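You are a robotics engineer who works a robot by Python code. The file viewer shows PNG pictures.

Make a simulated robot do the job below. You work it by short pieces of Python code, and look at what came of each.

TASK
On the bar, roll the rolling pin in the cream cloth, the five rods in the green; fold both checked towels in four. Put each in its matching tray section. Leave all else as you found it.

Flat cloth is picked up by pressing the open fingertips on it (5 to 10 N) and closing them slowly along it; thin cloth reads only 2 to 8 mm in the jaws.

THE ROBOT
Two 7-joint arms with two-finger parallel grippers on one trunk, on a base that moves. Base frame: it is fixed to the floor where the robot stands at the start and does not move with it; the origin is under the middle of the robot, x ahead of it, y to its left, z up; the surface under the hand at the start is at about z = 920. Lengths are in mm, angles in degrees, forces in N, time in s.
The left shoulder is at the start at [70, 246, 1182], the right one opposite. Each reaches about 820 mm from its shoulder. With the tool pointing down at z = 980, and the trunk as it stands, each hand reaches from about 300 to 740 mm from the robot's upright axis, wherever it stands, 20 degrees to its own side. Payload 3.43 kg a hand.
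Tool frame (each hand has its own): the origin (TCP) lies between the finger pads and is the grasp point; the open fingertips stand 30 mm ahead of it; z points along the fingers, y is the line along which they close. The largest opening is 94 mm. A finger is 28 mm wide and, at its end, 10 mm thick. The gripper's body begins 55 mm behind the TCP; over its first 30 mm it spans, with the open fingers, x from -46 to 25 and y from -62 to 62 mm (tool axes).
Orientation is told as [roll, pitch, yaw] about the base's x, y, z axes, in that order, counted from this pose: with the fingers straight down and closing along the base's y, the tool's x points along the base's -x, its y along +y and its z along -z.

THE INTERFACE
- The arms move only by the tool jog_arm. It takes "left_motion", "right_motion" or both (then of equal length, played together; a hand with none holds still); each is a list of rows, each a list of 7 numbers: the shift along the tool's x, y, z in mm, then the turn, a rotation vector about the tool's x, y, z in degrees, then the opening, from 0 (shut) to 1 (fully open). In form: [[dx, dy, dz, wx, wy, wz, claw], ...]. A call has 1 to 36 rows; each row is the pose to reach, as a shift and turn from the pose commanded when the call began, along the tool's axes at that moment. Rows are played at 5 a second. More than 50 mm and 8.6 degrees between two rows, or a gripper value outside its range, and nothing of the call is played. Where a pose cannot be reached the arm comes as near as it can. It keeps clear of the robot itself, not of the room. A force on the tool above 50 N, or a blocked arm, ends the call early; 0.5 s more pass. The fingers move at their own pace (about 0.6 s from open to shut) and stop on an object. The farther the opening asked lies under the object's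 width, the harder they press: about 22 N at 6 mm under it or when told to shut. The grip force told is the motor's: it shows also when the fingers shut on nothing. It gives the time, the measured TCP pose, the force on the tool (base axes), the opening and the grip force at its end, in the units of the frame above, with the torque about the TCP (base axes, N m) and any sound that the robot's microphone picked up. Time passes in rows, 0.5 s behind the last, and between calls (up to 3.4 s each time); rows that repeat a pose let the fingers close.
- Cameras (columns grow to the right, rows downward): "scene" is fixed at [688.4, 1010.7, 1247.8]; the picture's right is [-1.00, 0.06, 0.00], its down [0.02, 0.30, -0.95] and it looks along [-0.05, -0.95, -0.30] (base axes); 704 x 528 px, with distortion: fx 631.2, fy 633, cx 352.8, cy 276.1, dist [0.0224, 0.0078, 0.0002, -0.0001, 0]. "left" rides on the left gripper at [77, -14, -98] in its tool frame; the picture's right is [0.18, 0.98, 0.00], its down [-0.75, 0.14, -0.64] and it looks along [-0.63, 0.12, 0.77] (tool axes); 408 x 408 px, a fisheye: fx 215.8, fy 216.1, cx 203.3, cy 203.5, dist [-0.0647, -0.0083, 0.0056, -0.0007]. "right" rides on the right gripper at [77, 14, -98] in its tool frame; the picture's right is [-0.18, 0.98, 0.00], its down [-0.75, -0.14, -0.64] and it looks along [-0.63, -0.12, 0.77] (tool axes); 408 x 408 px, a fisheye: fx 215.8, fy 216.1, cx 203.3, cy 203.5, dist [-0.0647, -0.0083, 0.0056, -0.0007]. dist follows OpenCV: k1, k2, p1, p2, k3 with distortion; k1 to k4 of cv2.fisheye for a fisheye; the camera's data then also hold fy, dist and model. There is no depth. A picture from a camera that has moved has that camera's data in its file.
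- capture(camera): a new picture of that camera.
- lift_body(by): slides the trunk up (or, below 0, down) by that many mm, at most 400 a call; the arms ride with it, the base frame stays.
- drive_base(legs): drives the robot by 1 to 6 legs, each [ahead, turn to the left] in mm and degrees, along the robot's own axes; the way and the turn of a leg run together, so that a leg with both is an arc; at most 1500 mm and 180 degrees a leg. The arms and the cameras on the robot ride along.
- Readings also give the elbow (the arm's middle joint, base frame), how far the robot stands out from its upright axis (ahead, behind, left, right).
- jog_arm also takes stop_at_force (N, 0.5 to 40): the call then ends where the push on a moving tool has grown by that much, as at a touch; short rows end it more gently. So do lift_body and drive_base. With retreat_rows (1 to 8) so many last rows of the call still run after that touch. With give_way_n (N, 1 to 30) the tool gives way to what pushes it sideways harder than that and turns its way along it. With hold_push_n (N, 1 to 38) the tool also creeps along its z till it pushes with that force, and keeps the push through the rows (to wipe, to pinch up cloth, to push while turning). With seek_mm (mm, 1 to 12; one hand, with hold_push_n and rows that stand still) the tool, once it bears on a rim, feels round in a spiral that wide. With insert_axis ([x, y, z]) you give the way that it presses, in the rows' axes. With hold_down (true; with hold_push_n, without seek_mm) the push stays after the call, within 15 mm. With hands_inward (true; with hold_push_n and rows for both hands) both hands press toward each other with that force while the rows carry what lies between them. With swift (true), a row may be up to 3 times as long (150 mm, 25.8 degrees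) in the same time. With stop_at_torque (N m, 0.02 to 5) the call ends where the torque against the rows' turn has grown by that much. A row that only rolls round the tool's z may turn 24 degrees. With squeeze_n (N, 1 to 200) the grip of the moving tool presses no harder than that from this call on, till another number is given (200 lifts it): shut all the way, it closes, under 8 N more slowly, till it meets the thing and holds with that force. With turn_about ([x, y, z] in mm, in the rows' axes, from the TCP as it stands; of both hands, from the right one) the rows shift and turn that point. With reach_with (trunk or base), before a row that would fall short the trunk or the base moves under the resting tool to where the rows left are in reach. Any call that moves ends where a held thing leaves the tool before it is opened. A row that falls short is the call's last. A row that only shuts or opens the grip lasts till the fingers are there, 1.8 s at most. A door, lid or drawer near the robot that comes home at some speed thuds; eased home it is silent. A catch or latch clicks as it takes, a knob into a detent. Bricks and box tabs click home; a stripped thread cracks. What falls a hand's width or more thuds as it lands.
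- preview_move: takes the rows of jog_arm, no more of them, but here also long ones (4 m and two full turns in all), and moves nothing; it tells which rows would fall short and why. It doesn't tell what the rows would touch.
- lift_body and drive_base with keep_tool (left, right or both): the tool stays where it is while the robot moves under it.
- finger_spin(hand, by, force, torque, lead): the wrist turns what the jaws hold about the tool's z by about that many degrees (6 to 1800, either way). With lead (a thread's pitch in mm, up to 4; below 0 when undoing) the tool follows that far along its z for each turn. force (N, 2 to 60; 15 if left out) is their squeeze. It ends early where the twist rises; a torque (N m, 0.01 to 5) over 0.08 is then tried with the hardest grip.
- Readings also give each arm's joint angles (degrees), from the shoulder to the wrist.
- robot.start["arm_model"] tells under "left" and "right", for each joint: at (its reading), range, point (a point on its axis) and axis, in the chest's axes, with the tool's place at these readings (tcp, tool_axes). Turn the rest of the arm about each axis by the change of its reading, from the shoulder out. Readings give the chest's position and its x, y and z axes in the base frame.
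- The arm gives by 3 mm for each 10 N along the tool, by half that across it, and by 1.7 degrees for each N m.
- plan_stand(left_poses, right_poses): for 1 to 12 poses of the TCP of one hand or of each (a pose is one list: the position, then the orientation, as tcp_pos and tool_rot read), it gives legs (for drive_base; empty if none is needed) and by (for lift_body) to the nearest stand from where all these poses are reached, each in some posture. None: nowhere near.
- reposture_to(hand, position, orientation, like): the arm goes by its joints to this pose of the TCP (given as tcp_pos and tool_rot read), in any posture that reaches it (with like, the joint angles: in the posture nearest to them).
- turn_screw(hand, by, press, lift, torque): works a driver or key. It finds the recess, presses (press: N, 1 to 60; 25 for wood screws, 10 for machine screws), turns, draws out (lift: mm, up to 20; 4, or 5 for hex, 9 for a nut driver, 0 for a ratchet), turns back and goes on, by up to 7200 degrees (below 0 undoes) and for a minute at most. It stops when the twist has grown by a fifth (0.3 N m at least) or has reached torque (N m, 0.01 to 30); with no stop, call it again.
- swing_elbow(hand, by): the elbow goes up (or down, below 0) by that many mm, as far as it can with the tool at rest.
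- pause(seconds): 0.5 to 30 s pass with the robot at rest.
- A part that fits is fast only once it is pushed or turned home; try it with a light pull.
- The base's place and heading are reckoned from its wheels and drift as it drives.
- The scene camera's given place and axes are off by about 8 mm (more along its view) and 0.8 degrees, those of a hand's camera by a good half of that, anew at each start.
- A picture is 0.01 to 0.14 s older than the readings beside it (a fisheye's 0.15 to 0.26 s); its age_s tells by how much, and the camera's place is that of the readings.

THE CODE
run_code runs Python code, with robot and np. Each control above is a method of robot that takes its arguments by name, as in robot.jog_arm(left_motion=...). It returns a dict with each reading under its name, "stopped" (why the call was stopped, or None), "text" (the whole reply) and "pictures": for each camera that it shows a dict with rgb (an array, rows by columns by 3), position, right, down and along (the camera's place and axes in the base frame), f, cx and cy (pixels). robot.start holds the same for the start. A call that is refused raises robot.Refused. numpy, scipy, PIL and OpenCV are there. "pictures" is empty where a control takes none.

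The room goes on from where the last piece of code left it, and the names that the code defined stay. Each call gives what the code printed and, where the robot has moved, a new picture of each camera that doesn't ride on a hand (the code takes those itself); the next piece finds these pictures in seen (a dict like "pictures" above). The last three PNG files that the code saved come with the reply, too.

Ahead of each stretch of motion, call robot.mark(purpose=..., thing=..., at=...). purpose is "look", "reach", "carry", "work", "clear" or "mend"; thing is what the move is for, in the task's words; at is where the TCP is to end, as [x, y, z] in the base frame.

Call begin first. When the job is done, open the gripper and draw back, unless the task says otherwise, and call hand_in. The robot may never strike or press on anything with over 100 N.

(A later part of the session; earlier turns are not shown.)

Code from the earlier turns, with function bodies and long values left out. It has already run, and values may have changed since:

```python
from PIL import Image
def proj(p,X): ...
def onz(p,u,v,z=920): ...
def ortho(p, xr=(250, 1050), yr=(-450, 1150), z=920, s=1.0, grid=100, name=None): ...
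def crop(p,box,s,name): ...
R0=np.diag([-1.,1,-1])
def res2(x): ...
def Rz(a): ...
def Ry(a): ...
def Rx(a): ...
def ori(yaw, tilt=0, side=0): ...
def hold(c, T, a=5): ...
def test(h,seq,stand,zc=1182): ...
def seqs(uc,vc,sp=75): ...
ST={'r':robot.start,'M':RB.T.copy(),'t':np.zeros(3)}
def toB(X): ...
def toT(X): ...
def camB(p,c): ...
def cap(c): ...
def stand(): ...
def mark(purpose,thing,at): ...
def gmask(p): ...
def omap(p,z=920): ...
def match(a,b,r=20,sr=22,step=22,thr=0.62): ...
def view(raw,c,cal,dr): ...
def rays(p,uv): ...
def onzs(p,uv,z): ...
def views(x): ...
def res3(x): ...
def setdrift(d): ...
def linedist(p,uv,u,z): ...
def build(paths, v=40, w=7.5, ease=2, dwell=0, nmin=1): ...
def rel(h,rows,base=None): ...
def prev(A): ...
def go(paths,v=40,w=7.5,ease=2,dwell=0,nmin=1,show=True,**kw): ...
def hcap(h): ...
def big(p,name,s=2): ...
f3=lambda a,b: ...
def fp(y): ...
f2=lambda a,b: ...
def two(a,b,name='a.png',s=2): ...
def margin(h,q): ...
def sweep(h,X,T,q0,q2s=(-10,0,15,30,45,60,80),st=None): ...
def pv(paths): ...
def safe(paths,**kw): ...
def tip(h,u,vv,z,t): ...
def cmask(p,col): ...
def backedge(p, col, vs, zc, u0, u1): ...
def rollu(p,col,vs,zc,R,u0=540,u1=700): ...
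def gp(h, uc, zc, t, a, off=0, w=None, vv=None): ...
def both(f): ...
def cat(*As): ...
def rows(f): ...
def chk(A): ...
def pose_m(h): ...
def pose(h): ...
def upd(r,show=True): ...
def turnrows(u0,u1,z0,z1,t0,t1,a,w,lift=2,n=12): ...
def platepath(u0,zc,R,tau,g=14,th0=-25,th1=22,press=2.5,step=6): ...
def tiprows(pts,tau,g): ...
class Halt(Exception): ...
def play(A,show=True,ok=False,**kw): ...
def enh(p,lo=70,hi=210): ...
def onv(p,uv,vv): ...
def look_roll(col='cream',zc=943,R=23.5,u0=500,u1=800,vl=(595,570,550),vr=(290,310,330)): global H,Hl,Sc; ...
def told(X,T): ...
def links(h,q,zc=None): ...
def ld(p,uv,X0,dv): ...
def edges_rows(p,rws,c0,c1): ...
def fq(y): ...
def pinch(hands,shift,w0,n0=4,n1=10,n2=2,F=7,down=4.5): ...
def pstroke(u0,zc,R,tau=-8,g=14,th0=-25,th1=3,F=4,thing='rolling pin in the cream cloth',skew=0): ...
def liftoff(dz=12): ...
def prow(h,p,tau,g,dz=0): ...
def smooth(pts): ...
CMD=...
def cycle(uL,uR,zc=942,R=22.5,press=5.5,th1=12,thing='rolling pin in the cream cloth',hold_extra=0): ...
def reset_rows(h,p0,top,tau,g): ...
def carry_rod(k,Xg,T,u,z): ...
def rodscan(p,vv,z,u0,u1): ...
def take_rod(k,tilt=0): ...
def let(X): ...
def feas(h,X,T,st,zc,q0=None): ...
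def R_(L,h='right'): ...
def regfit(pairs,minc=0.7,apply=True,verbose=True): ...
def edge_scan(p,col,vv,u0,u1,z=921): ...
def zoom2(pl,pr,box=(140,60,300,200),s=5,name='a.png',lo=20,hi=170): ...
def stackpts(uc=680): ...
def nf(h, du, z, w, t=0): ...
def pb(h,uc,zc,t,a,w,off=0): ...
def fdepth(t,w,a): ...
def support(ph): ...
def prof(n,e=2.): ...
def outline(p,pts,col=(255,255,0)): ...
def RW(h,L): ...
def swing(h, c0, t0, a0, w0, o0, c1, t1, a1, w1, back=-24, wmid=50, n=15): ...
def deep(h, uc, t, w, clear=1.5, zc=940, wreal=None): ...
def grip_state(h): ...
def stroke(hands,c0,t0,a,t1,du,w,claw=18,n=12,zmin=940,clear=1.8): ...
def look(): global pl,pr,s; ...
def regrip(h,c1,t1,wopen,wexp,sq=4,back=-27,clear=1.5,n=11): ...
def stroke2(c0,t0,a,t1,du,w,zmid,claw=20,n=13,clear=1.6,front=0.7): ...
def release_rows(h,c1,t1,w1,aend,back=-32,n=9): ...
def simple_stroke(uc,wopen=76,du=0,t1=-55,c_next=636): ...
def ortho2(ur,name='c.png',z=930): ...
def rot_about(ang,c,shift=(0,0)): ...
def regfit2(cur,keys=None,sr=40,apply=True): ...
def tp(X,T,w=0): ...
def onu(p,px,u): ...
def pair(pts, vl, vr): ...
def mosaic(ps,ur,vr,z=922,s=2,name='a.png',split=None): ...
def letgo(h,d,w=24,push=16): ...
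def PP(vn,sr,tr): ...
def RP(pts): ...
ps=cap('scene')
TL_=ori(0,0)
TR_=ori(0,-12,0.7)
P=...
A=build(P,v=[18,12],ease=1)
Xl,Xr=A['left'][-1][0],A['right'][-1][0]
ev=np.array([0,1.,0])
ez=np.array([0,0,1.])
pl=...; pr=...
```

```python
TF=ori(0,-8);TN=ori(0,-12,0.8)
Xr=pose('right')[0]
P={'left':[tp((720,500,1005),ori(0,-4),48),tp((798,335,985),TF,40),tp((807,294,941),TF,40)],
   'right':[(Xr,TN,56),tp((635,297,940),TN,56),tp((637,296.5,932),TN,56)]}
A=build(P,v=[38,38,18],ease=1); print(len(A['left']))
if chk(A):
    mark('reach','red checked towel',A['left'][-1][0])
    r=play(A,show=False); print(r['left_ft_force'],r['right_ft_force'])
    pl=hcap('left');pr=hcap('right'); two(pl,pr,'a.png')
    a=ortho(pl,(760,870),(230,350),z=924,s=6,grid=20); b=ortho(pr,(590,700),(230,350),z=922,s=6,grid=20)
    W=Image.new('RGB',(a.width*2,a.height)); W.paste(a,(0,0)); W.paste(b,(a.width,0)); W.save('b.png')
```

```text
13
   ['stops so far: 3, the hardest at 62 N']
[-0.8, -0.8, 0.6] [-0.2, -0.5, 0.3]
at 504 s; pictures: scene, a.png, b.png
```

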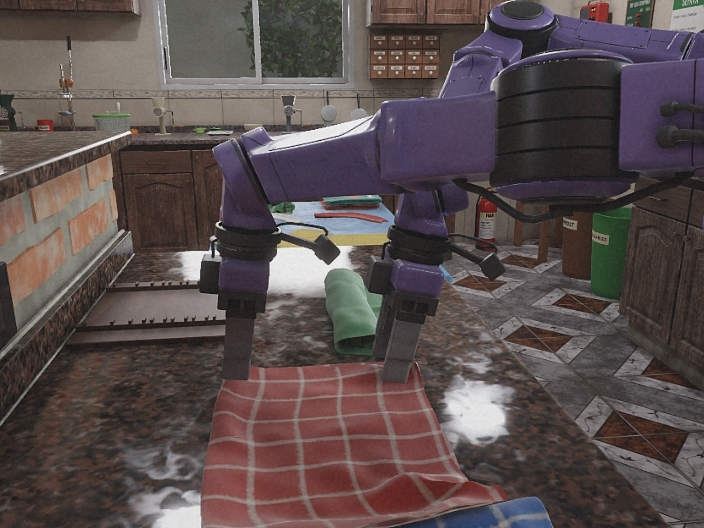

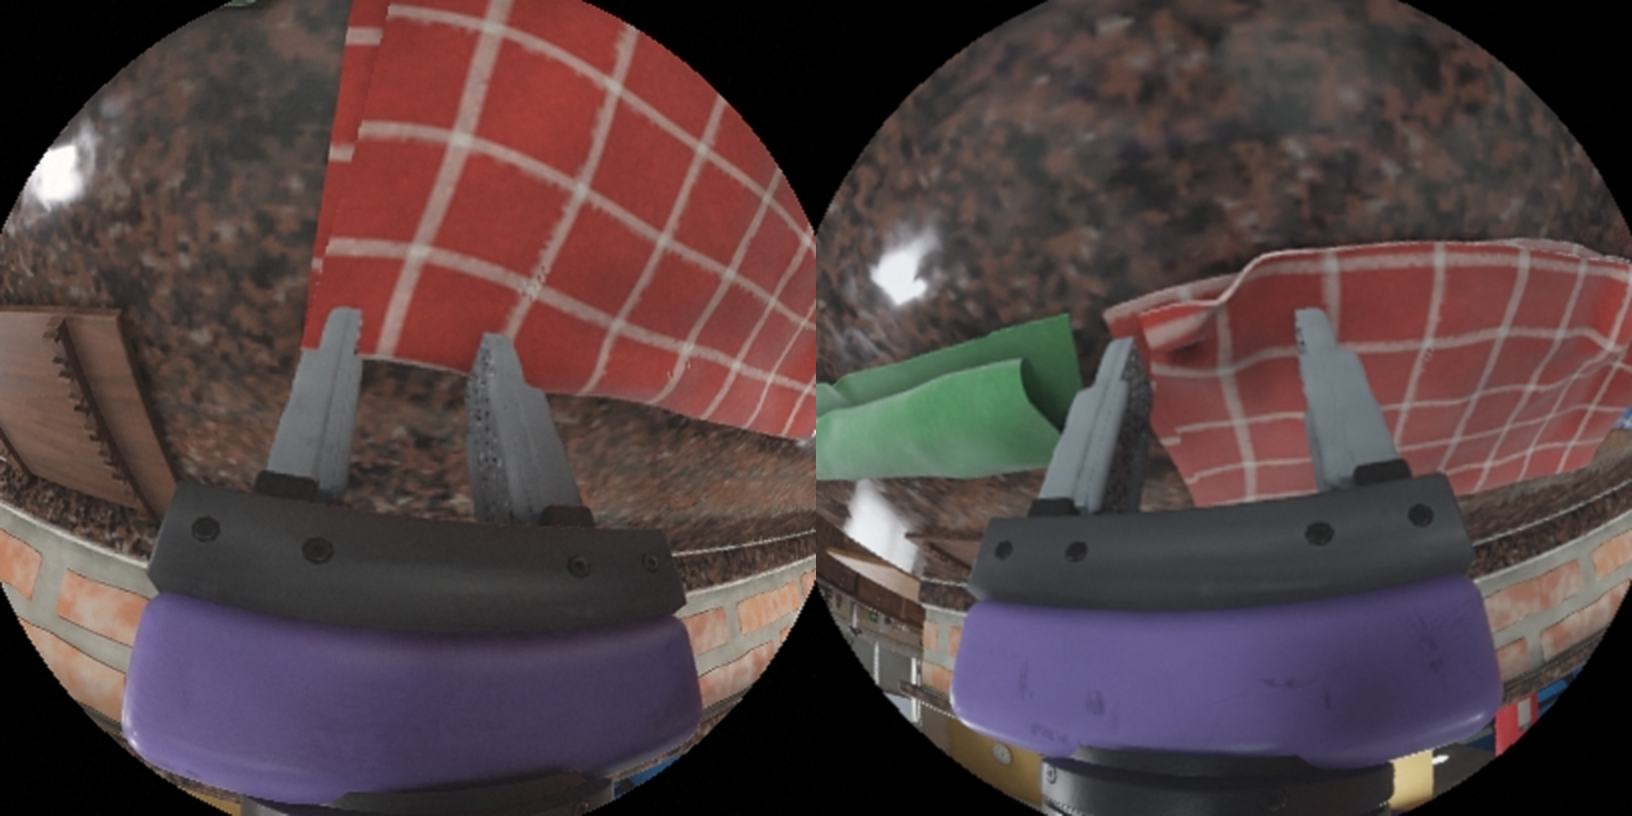

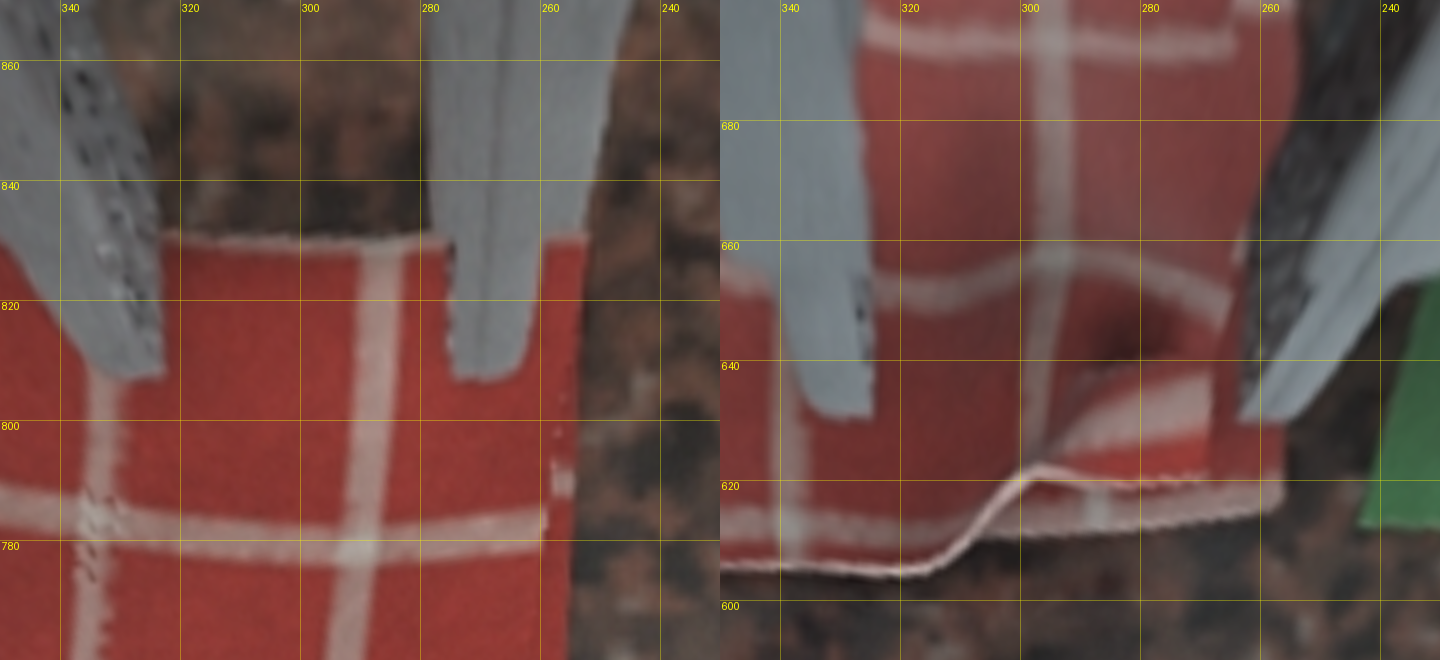

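```python
r0=ST['r']; F0=np.array(r0['right_ft_force']); M0=np.array(r0['right_ft_torque'])
mark('work','red checked towel',(803,294,954))
Xl=tp((807,293,926.5),TF)[0]; Xr=tp((636,298,927),TN)[0]
A={'left':[(Xl+[0,0,6],TF,40/94)]+[(Xl,TF,40/94)]*4,'right':[(Xr+[0,0,2.5],TN,56/94)]+[(Xr,TN,56/94)]*4}
r=play(A,show=False,hold_push_n=8)
def cop(h,F0,M0):
    r=ST['r']; F=ST['M']@(np.array(r[h+'_ft_force'])-F0); M=ST['M']@(np.array(r[h+'_ft_torque'])-M0)
    print(h,'F',np.round(F,1),'cop v,u',np.round([(M[0]-0.03*F[1])/F[2]*1000,(-M[1]-0.03*F[0])/F[2]*1000],1),pose_m(h)[0],r[h+'_grip_width'],np.round(np.degrees(np.arcsin(pose_m(h)[1][2,1])),2))
cop('right',F0,M0); F0l=np.array(r0['left_ft_force']); M0l=np.array(r0['left_ft_torque']); cop('left',F0l,M0l)
pl=hcap('left');pr=hcap('right')
a=ortho(pl,(760,870),(230,350),z=924,s=6,grid=20); b=ortho(pr,(590,700),(230,350),z=922,s=6,grid=20)
W=Image.new('RGB',(a.width*2,a.height)); W.paste(a,(0,0)); W.paste(b,(a.width,0)); W.save('b.png')
```

```text
['stops so far: 3, the hardest at 62 N']
right F [ 1.5 -0.4  7.3] cop v,u [-2.5 -6.3] [631.04 298.57 954.1 ] 56.2 0.88
left F [-1.3  1.1  8.1] cop v,u [-15.9  -3.1] [801.9  292.98 953.5 ] 40.0 -0.3
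at 505 s; pictures: scene, b.png
```

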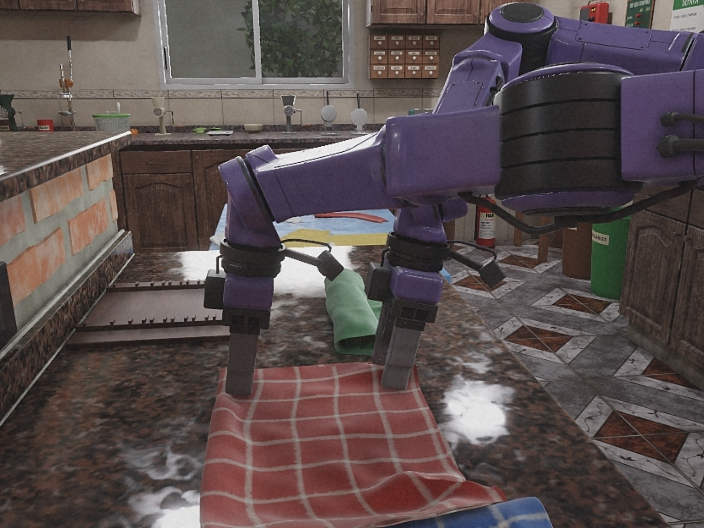

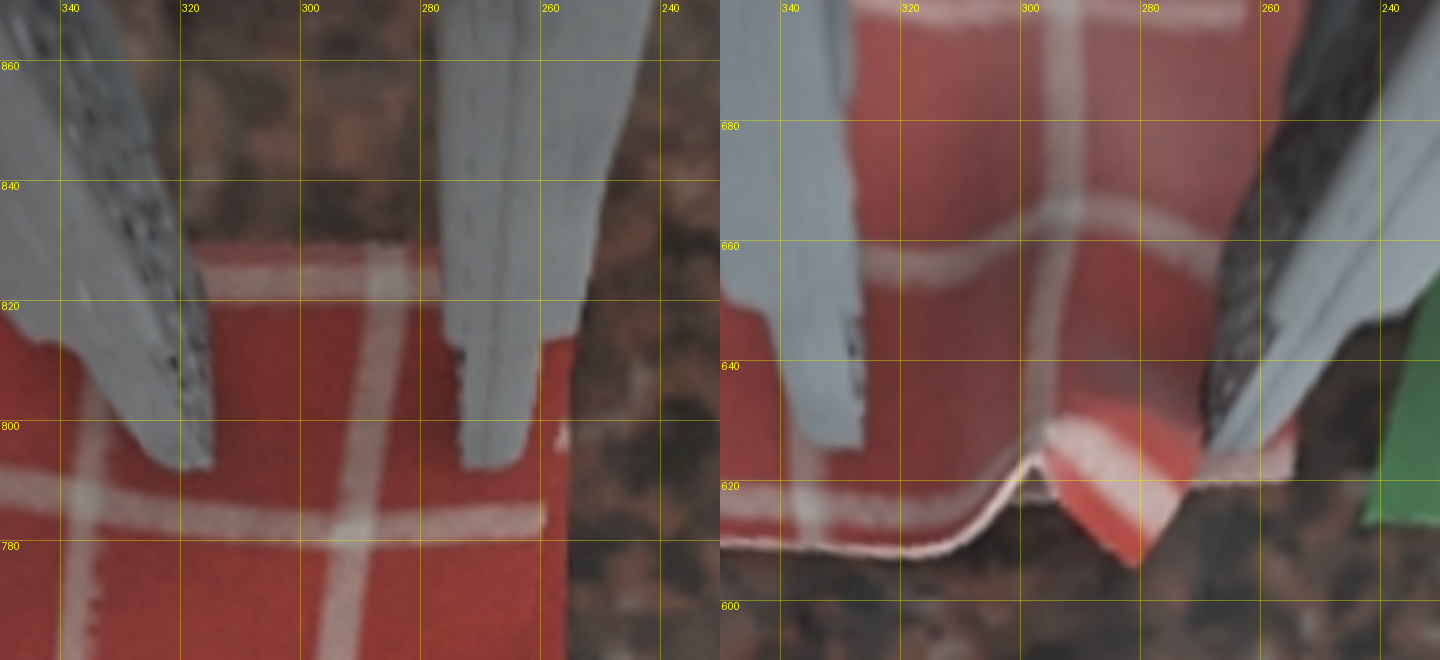

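```python
CMD['left']=None;CMD['right']=None
n=11; A={}
for h,w0,tl in(('left',40,0),('right',56,0.6)):
    X,T=pose(h); rw=[]
    for k in range(1,n+2):
        f=min(k,n)/n
        rw.append((X+ev*w0/2*f,Rx(tl*f**1.5)@T,w0/94*(1-(k-1)/n)))
    A[h]=rw+[rw[-1]]*2
r=play(A,show=False,hold_push_n=8); cop('right',F0,M0); cop('left',F0l,M0l)
CMD['left']=None;CMD['right']=None
TN=ori(0,-12)
P={'left':[tp((805,308,972),TF,0)],'right':[tp((635,316,964),TN,0)]}
r=safe(P,v=18,ease=1,show=False); print(r['left_grip_width'],r['right_grip_width'])
pl=hcap('left');pr=hcap('right'); two(pl,pr,'a.png')
```

```text
['stops so far: 3, the hardest at 62 N']
right F [ 0.5 -2.6  9.3] cop v,u [ 6.3 -1.6] [631.67 325.48 954.2 ] 13.4 1.66
left F [-1.6 -1.   6.4] cop v,u [-16.9   3. ] [801.67 311.92 953.6 ] 4.8 -0.4
   ['stops so far: 3, the hardest at 62 N']
2.8 12.8
at 515 s; pictures: scene, a.png
```

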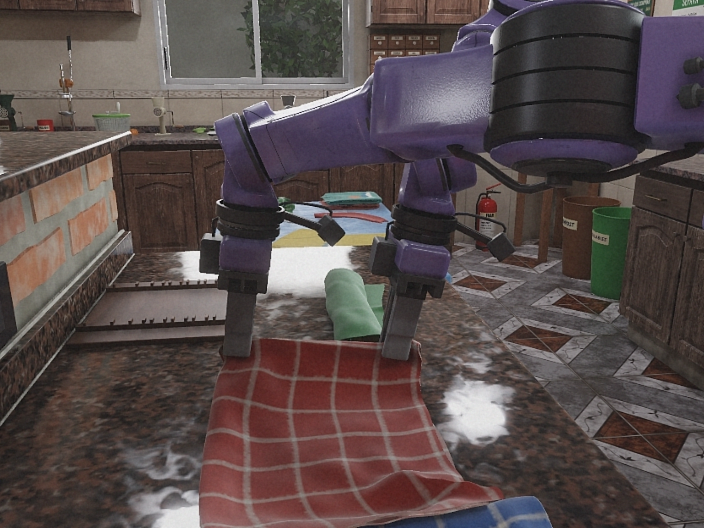

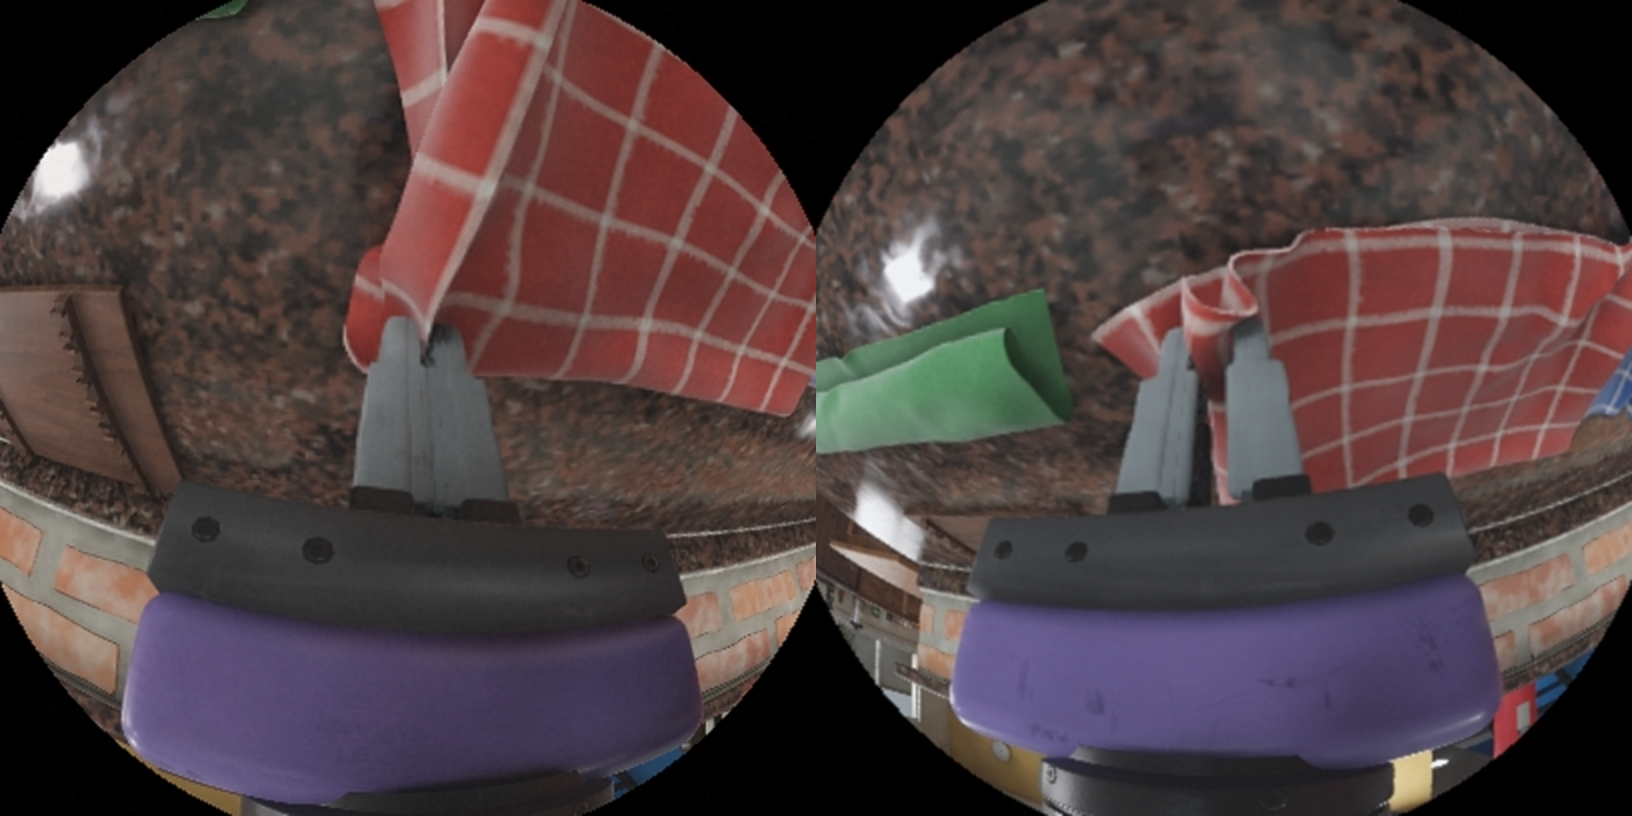

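```python
pl=hcap('left');pr=hcap('right');ps=cap('scene')
for z in (922,935,945): print(z,onz(pr,139,168.5,z))
crop(pr,(120,100,280,260),6,'a.png'); crop(pl,(140,0,300,200),5,'b.png'); crop(ps,(200,300,460,420),5,'c.png')
print(ST['r']['right_grip_width'],ST['r']['right_finger_force'],pr['position'],pl['position'])
for px in [(188,0),(200,50),(205,80)]: print([np.round(onz(pl,*px,z)) for z in (922,940,955)])
```

```text
922 [647.55 254.26 922.  ]
935 [637.17 260.95 935.  ]
945 [629.18 266.09 945.  ]
12.8 19.2 [ 528.88  330.68 1070.59] [ 709.36  291.25 1081.52]
[array([685., 273., 922.]), array([687., 275., 940.]), array([690., 277., 955.])]
[array([727., 289., 922.]), array([725., 289., 940.]), array([723., 290., 955.])]
[array([751., 297., 922.]), array([746., 297., 940.]), array([742., 296., 955.])]
at 515 s; pictures: a.png, b.png, c.png
```

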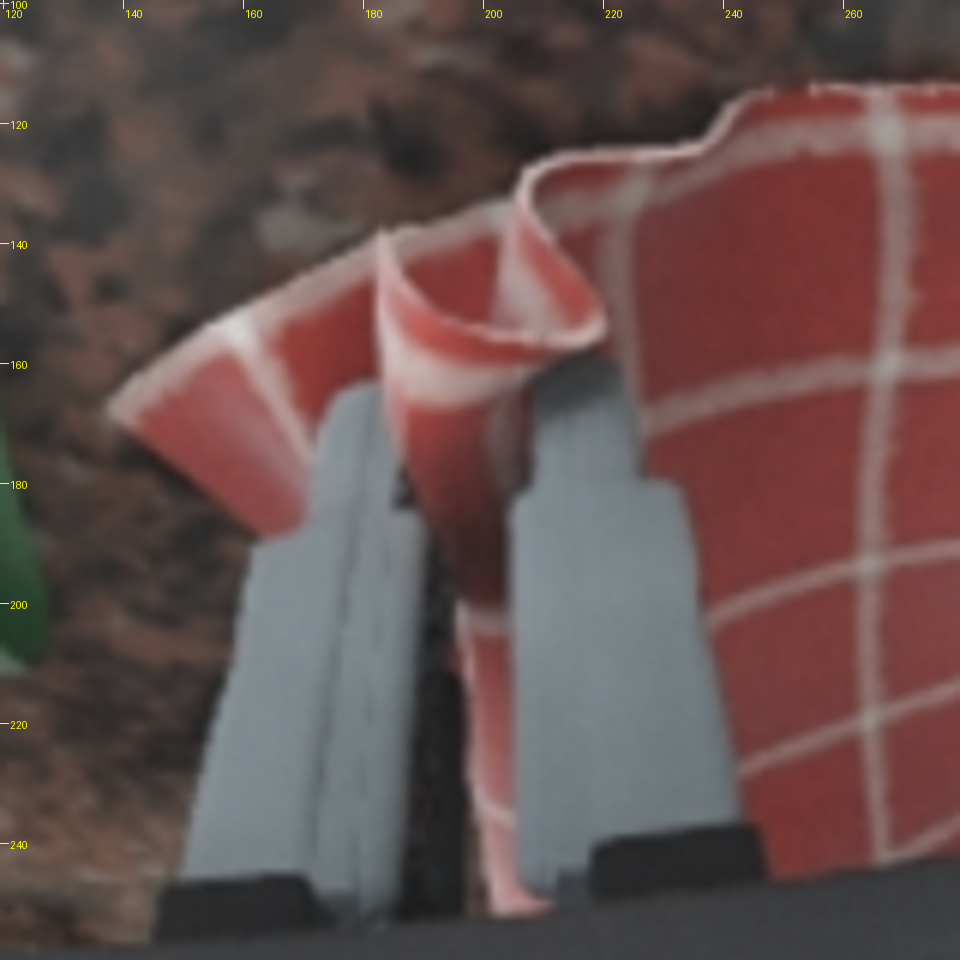

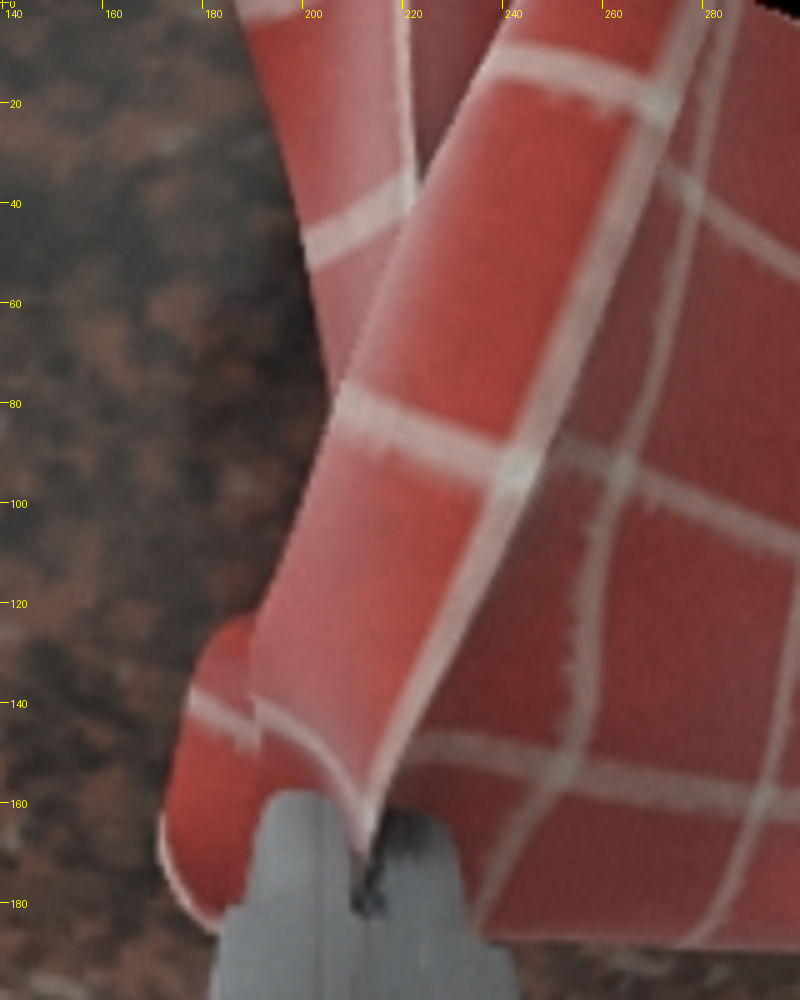

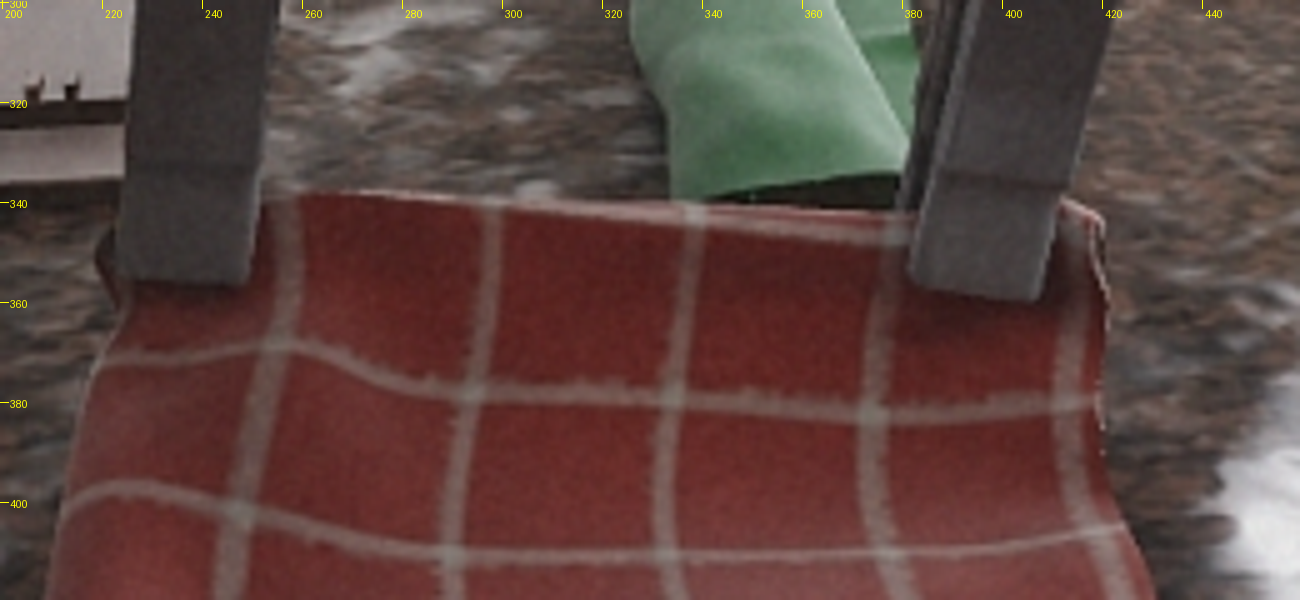

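```python
mark('mend','red checked towel',(633,303,968))
TN=ori(0,-8,0.5)
P={'left':[tp((804,312,933),TF,0)],'right':[tp((634,330,941),TN,0)]}
A=build(P,v=14,ease=1)
Xl,Xr=A['left'][-1][0],A['right'][-1][0]
for w,d,dz in[(30,-4,0),(55,-16,0),(70,-26,-2),(70,-28,-5)]:
    A['left'].append(A['left'][-1]); A['right'].append((Xr+ev*d+ez*dz,TN,w/94))
if chk(A):
    r=play(A,show=False); print(r['left_grip_width'],r['right_grip_width'])
    pl=hcap('left');pr=hcap('right'); two(pl,pr,'a.png')
    a=ortho(pl,(660,850),(230,370),z=924,s=5,grid=20); b=ortho(pr,(580,770),(230,370),z=922,s=5,grid=20)
    W=Image.new('RGB',(a.width*2,a.height)); W.paste(a,(0,0)); W.paste(b,(a.width,0)); W.save('b.png')
```

```text
['stops so far: 3, the hardest at 62 N']
2.8 70.0
at 517 s; pictures: scene, a.png, b.png
```

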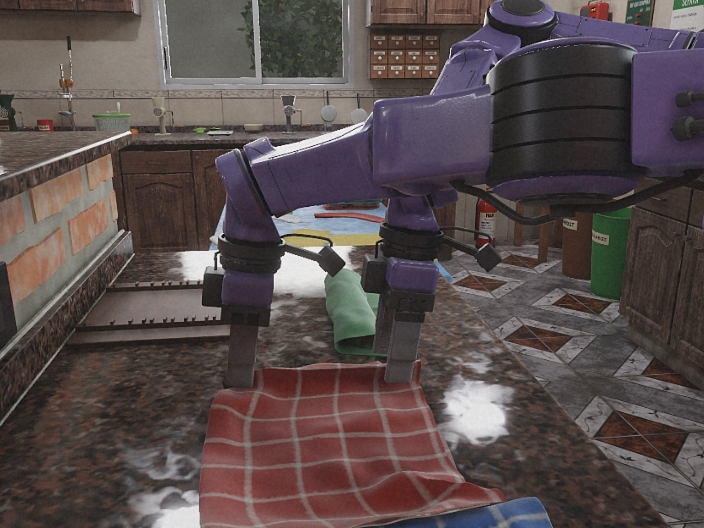

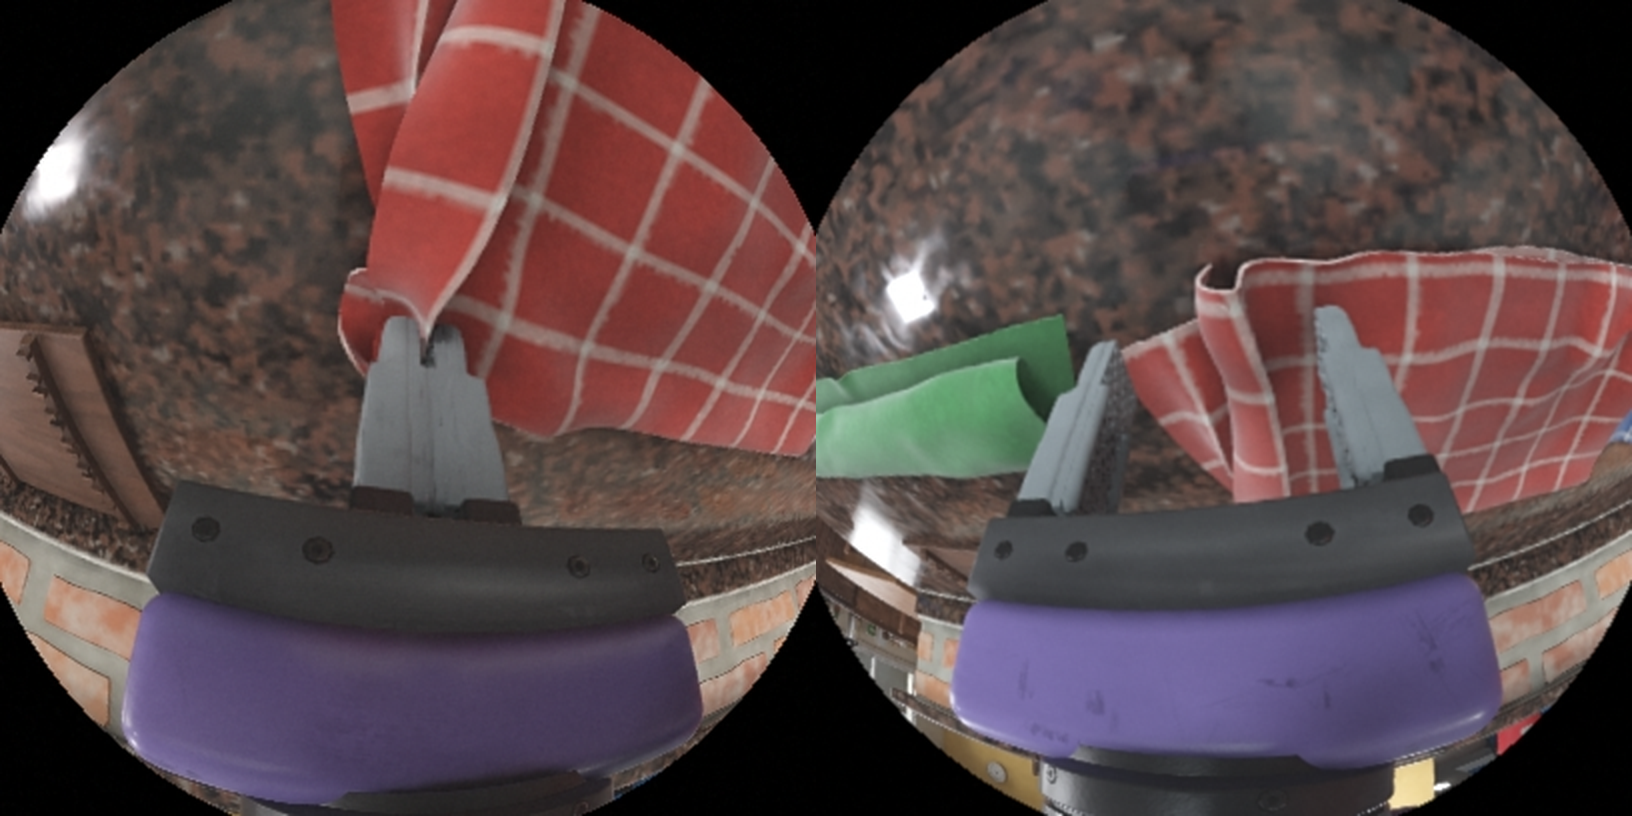

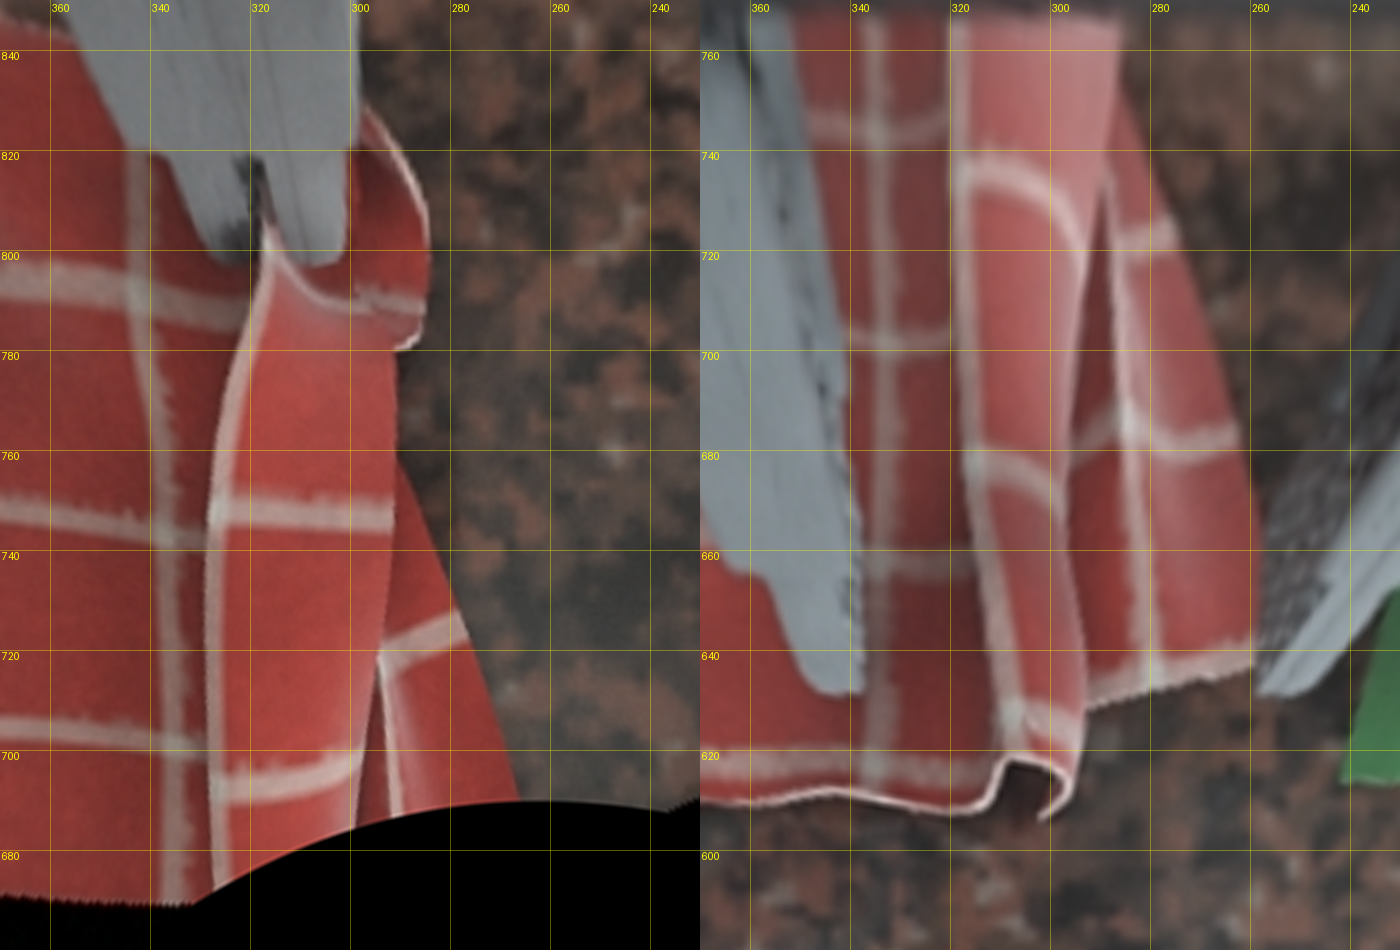

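```python
for yaw,tn in((35,-4),(35,-6),(42,-6),(35,-9),(50,-6)):
    TF2=Ry(-8)@Rz(yaw)@R0; TN=ori(0,tn,0.8)
    P={'left':[tp((804,312,934),TF2,0),tp((804,312,934),TF2,0)],'right':[tp((645,301,937),ori(0,-8,0.8),60),tp((659,300,932),TN,56)]}
    A=build(P,v=12,ease=1); t=prev(A); print(yaw,tn,t[:150])
    if t.strip()=='every row is in reach': break
if chk(A):
    mark('reach','red checked towel',A['right'][-1][0])
    r=play(A,show=False); print(r['left_grip_width'],r['right_grip_width'])
    pl=hcap('left');pr=hcap('right'); two(pl,pr,'a.png')
    a=ortho(pl,(660,850),(230,370),z=924,s=5,grid=20); b=ortho(pr,(580,770),(230,370),z=922,s=5,grid=20)
    W=Image.new('RGB',(a.width*2,a.height)); W.paste(a,(0,0)); W.paste(b,(a.width,0)); W.save('b.png')
```

```text
35 -4 every row is in reach
   ['stops so far: 3, the hardest at 62 N']
2.8 56.8
at 519 s; pictures: scene, a.png, b.png
```

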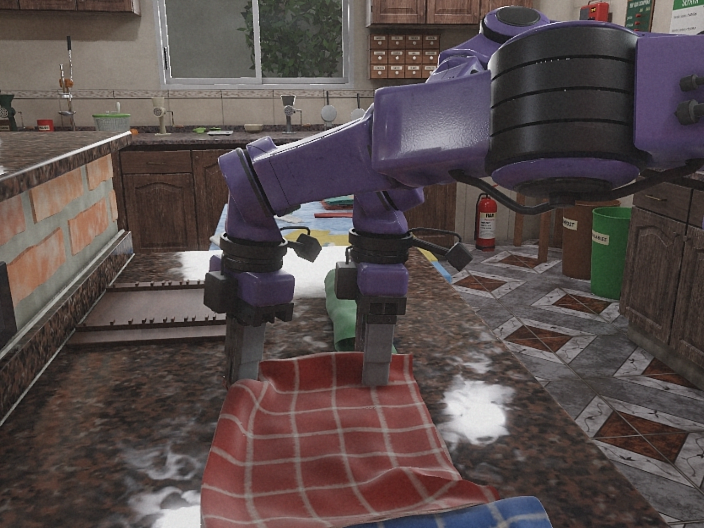

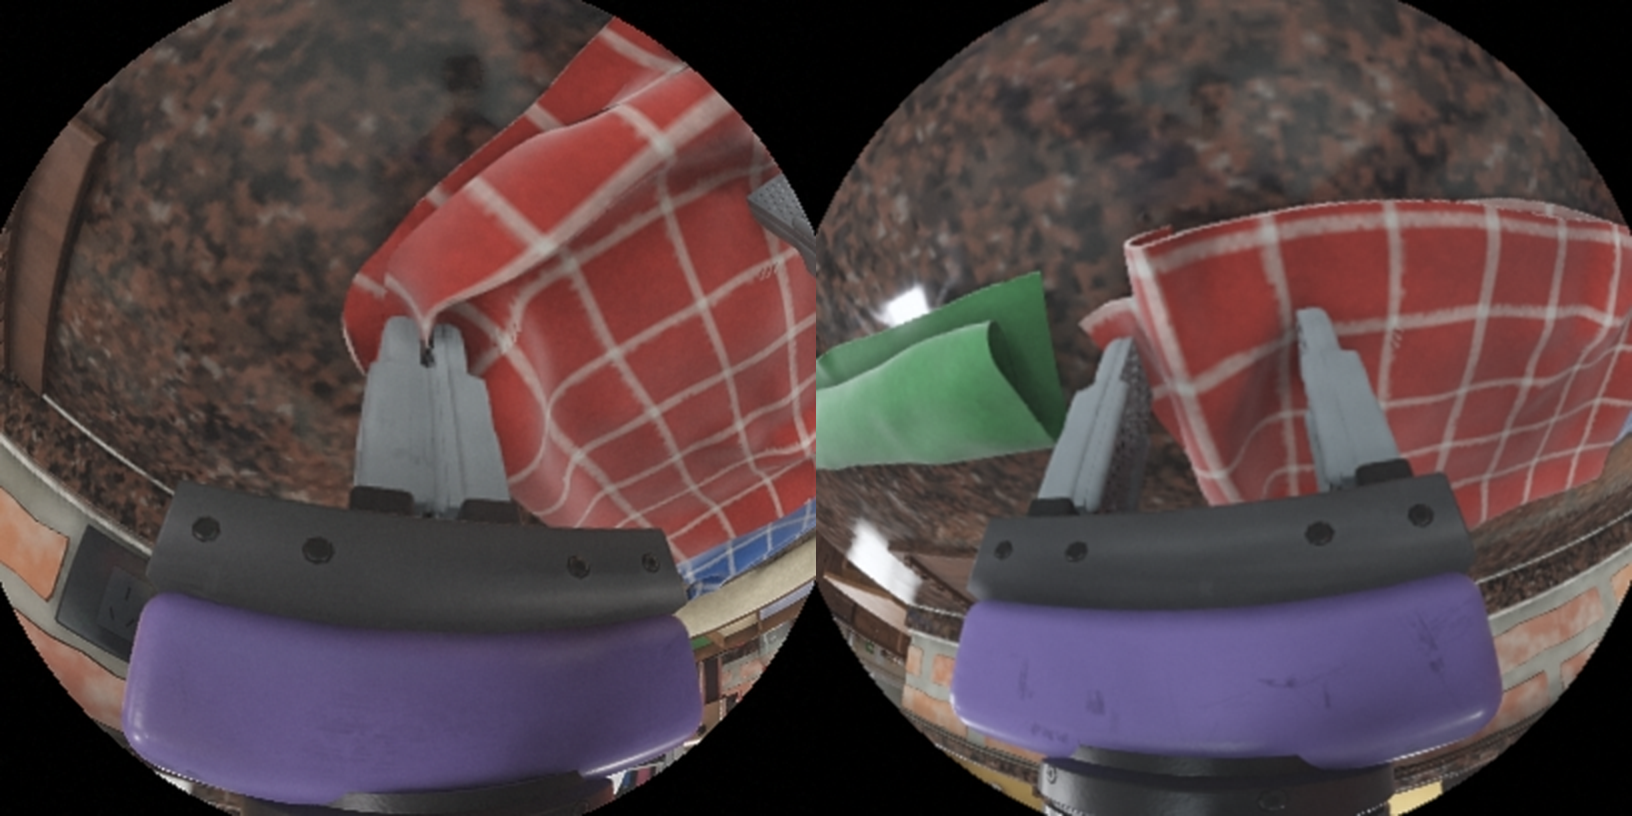

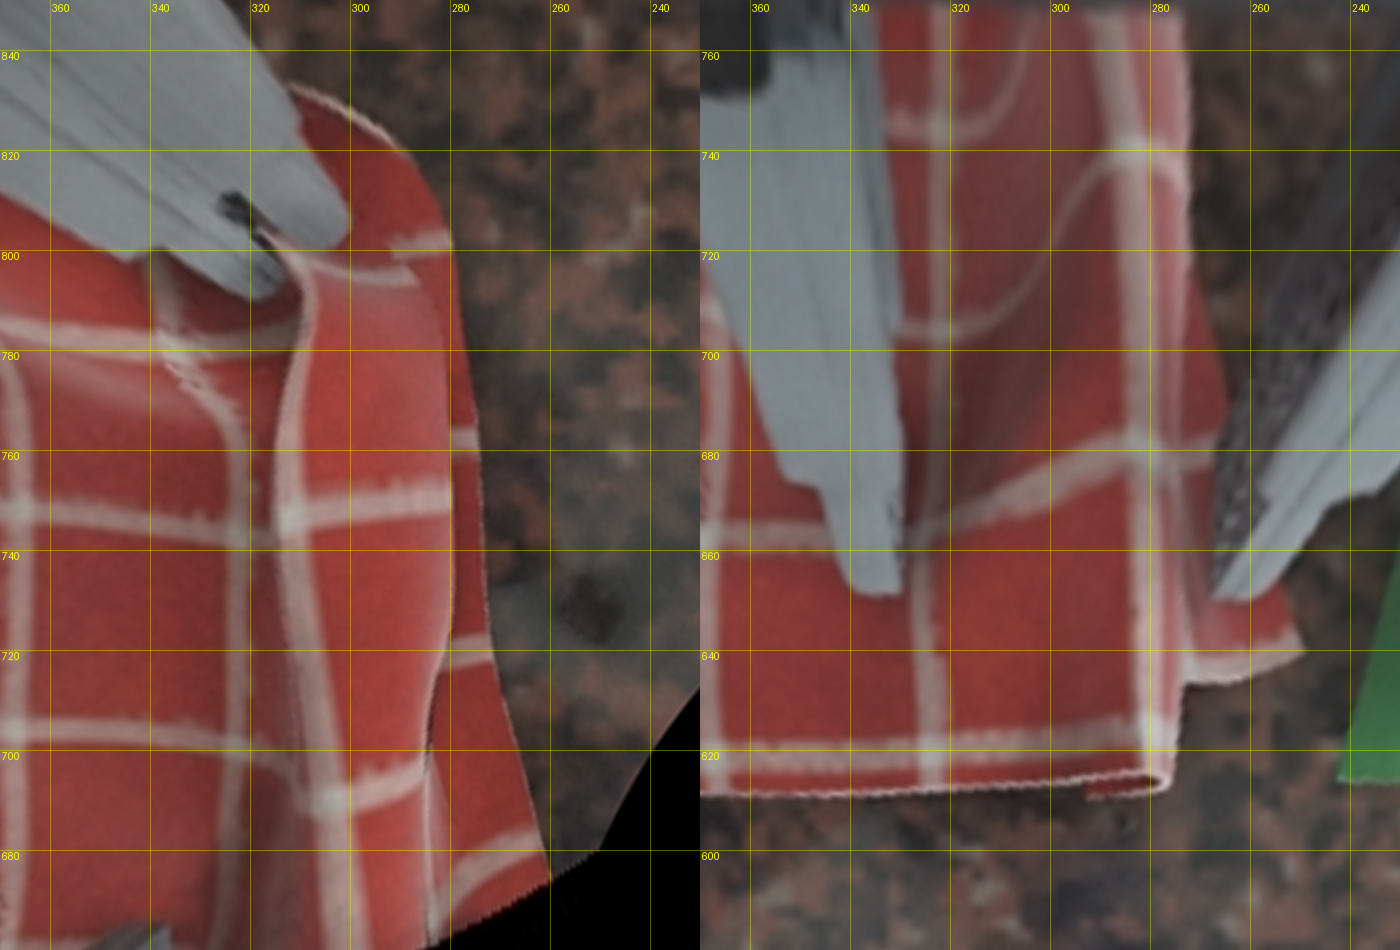

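```python
r0=ST['r']; F0=np.array(r0['right_ft_force']); M0=np.array(r0['right_ft_torque'])
mark('work','red checked towel',(657,328,953))
Xr=tp((658,299,925.5),TN)[0]
rw=[(Xr+[0,0,3],TN,56/94)]+[(Xr,TN,56/94)]*3+[(Xr+ev*2.5,TN,56/94),(Xr+ev*5,TN,51/94),(Xr+ev*7.5,TN,46/94),(Xr+ev*10,TN,41/94),(Xr+ev*10,TN,36/94),(Xr+ev*10,TN,36/94)]
r=play({'right':rw},show=False,hold_push_n=8); cop('right',F0,M0)
pl=hcap('left');pr=hcap('right'); two(pl,pr,'a.png')
a=ortho(pl,(660,850),(230,370),z=924,s=5,grid=20); b=ortho(pr,(580,770),(230,370),z=922,s=5,grid=20)
W=Image.new('RGB',(a.width*2,a.height)); W.paste(a,(0,0)); W.paste(b,(a.width,0)); W.save('b.png')
```

```text
['stops so far: 3, the hardest at 62 N']
right F [ 0.2 -0.6  9.2] cop v,u [  6.2 -17.7] [656.85 308.62 952.6 ] 34.0 0.7
at 522 s; pictures: scene, a.png, b.png
```

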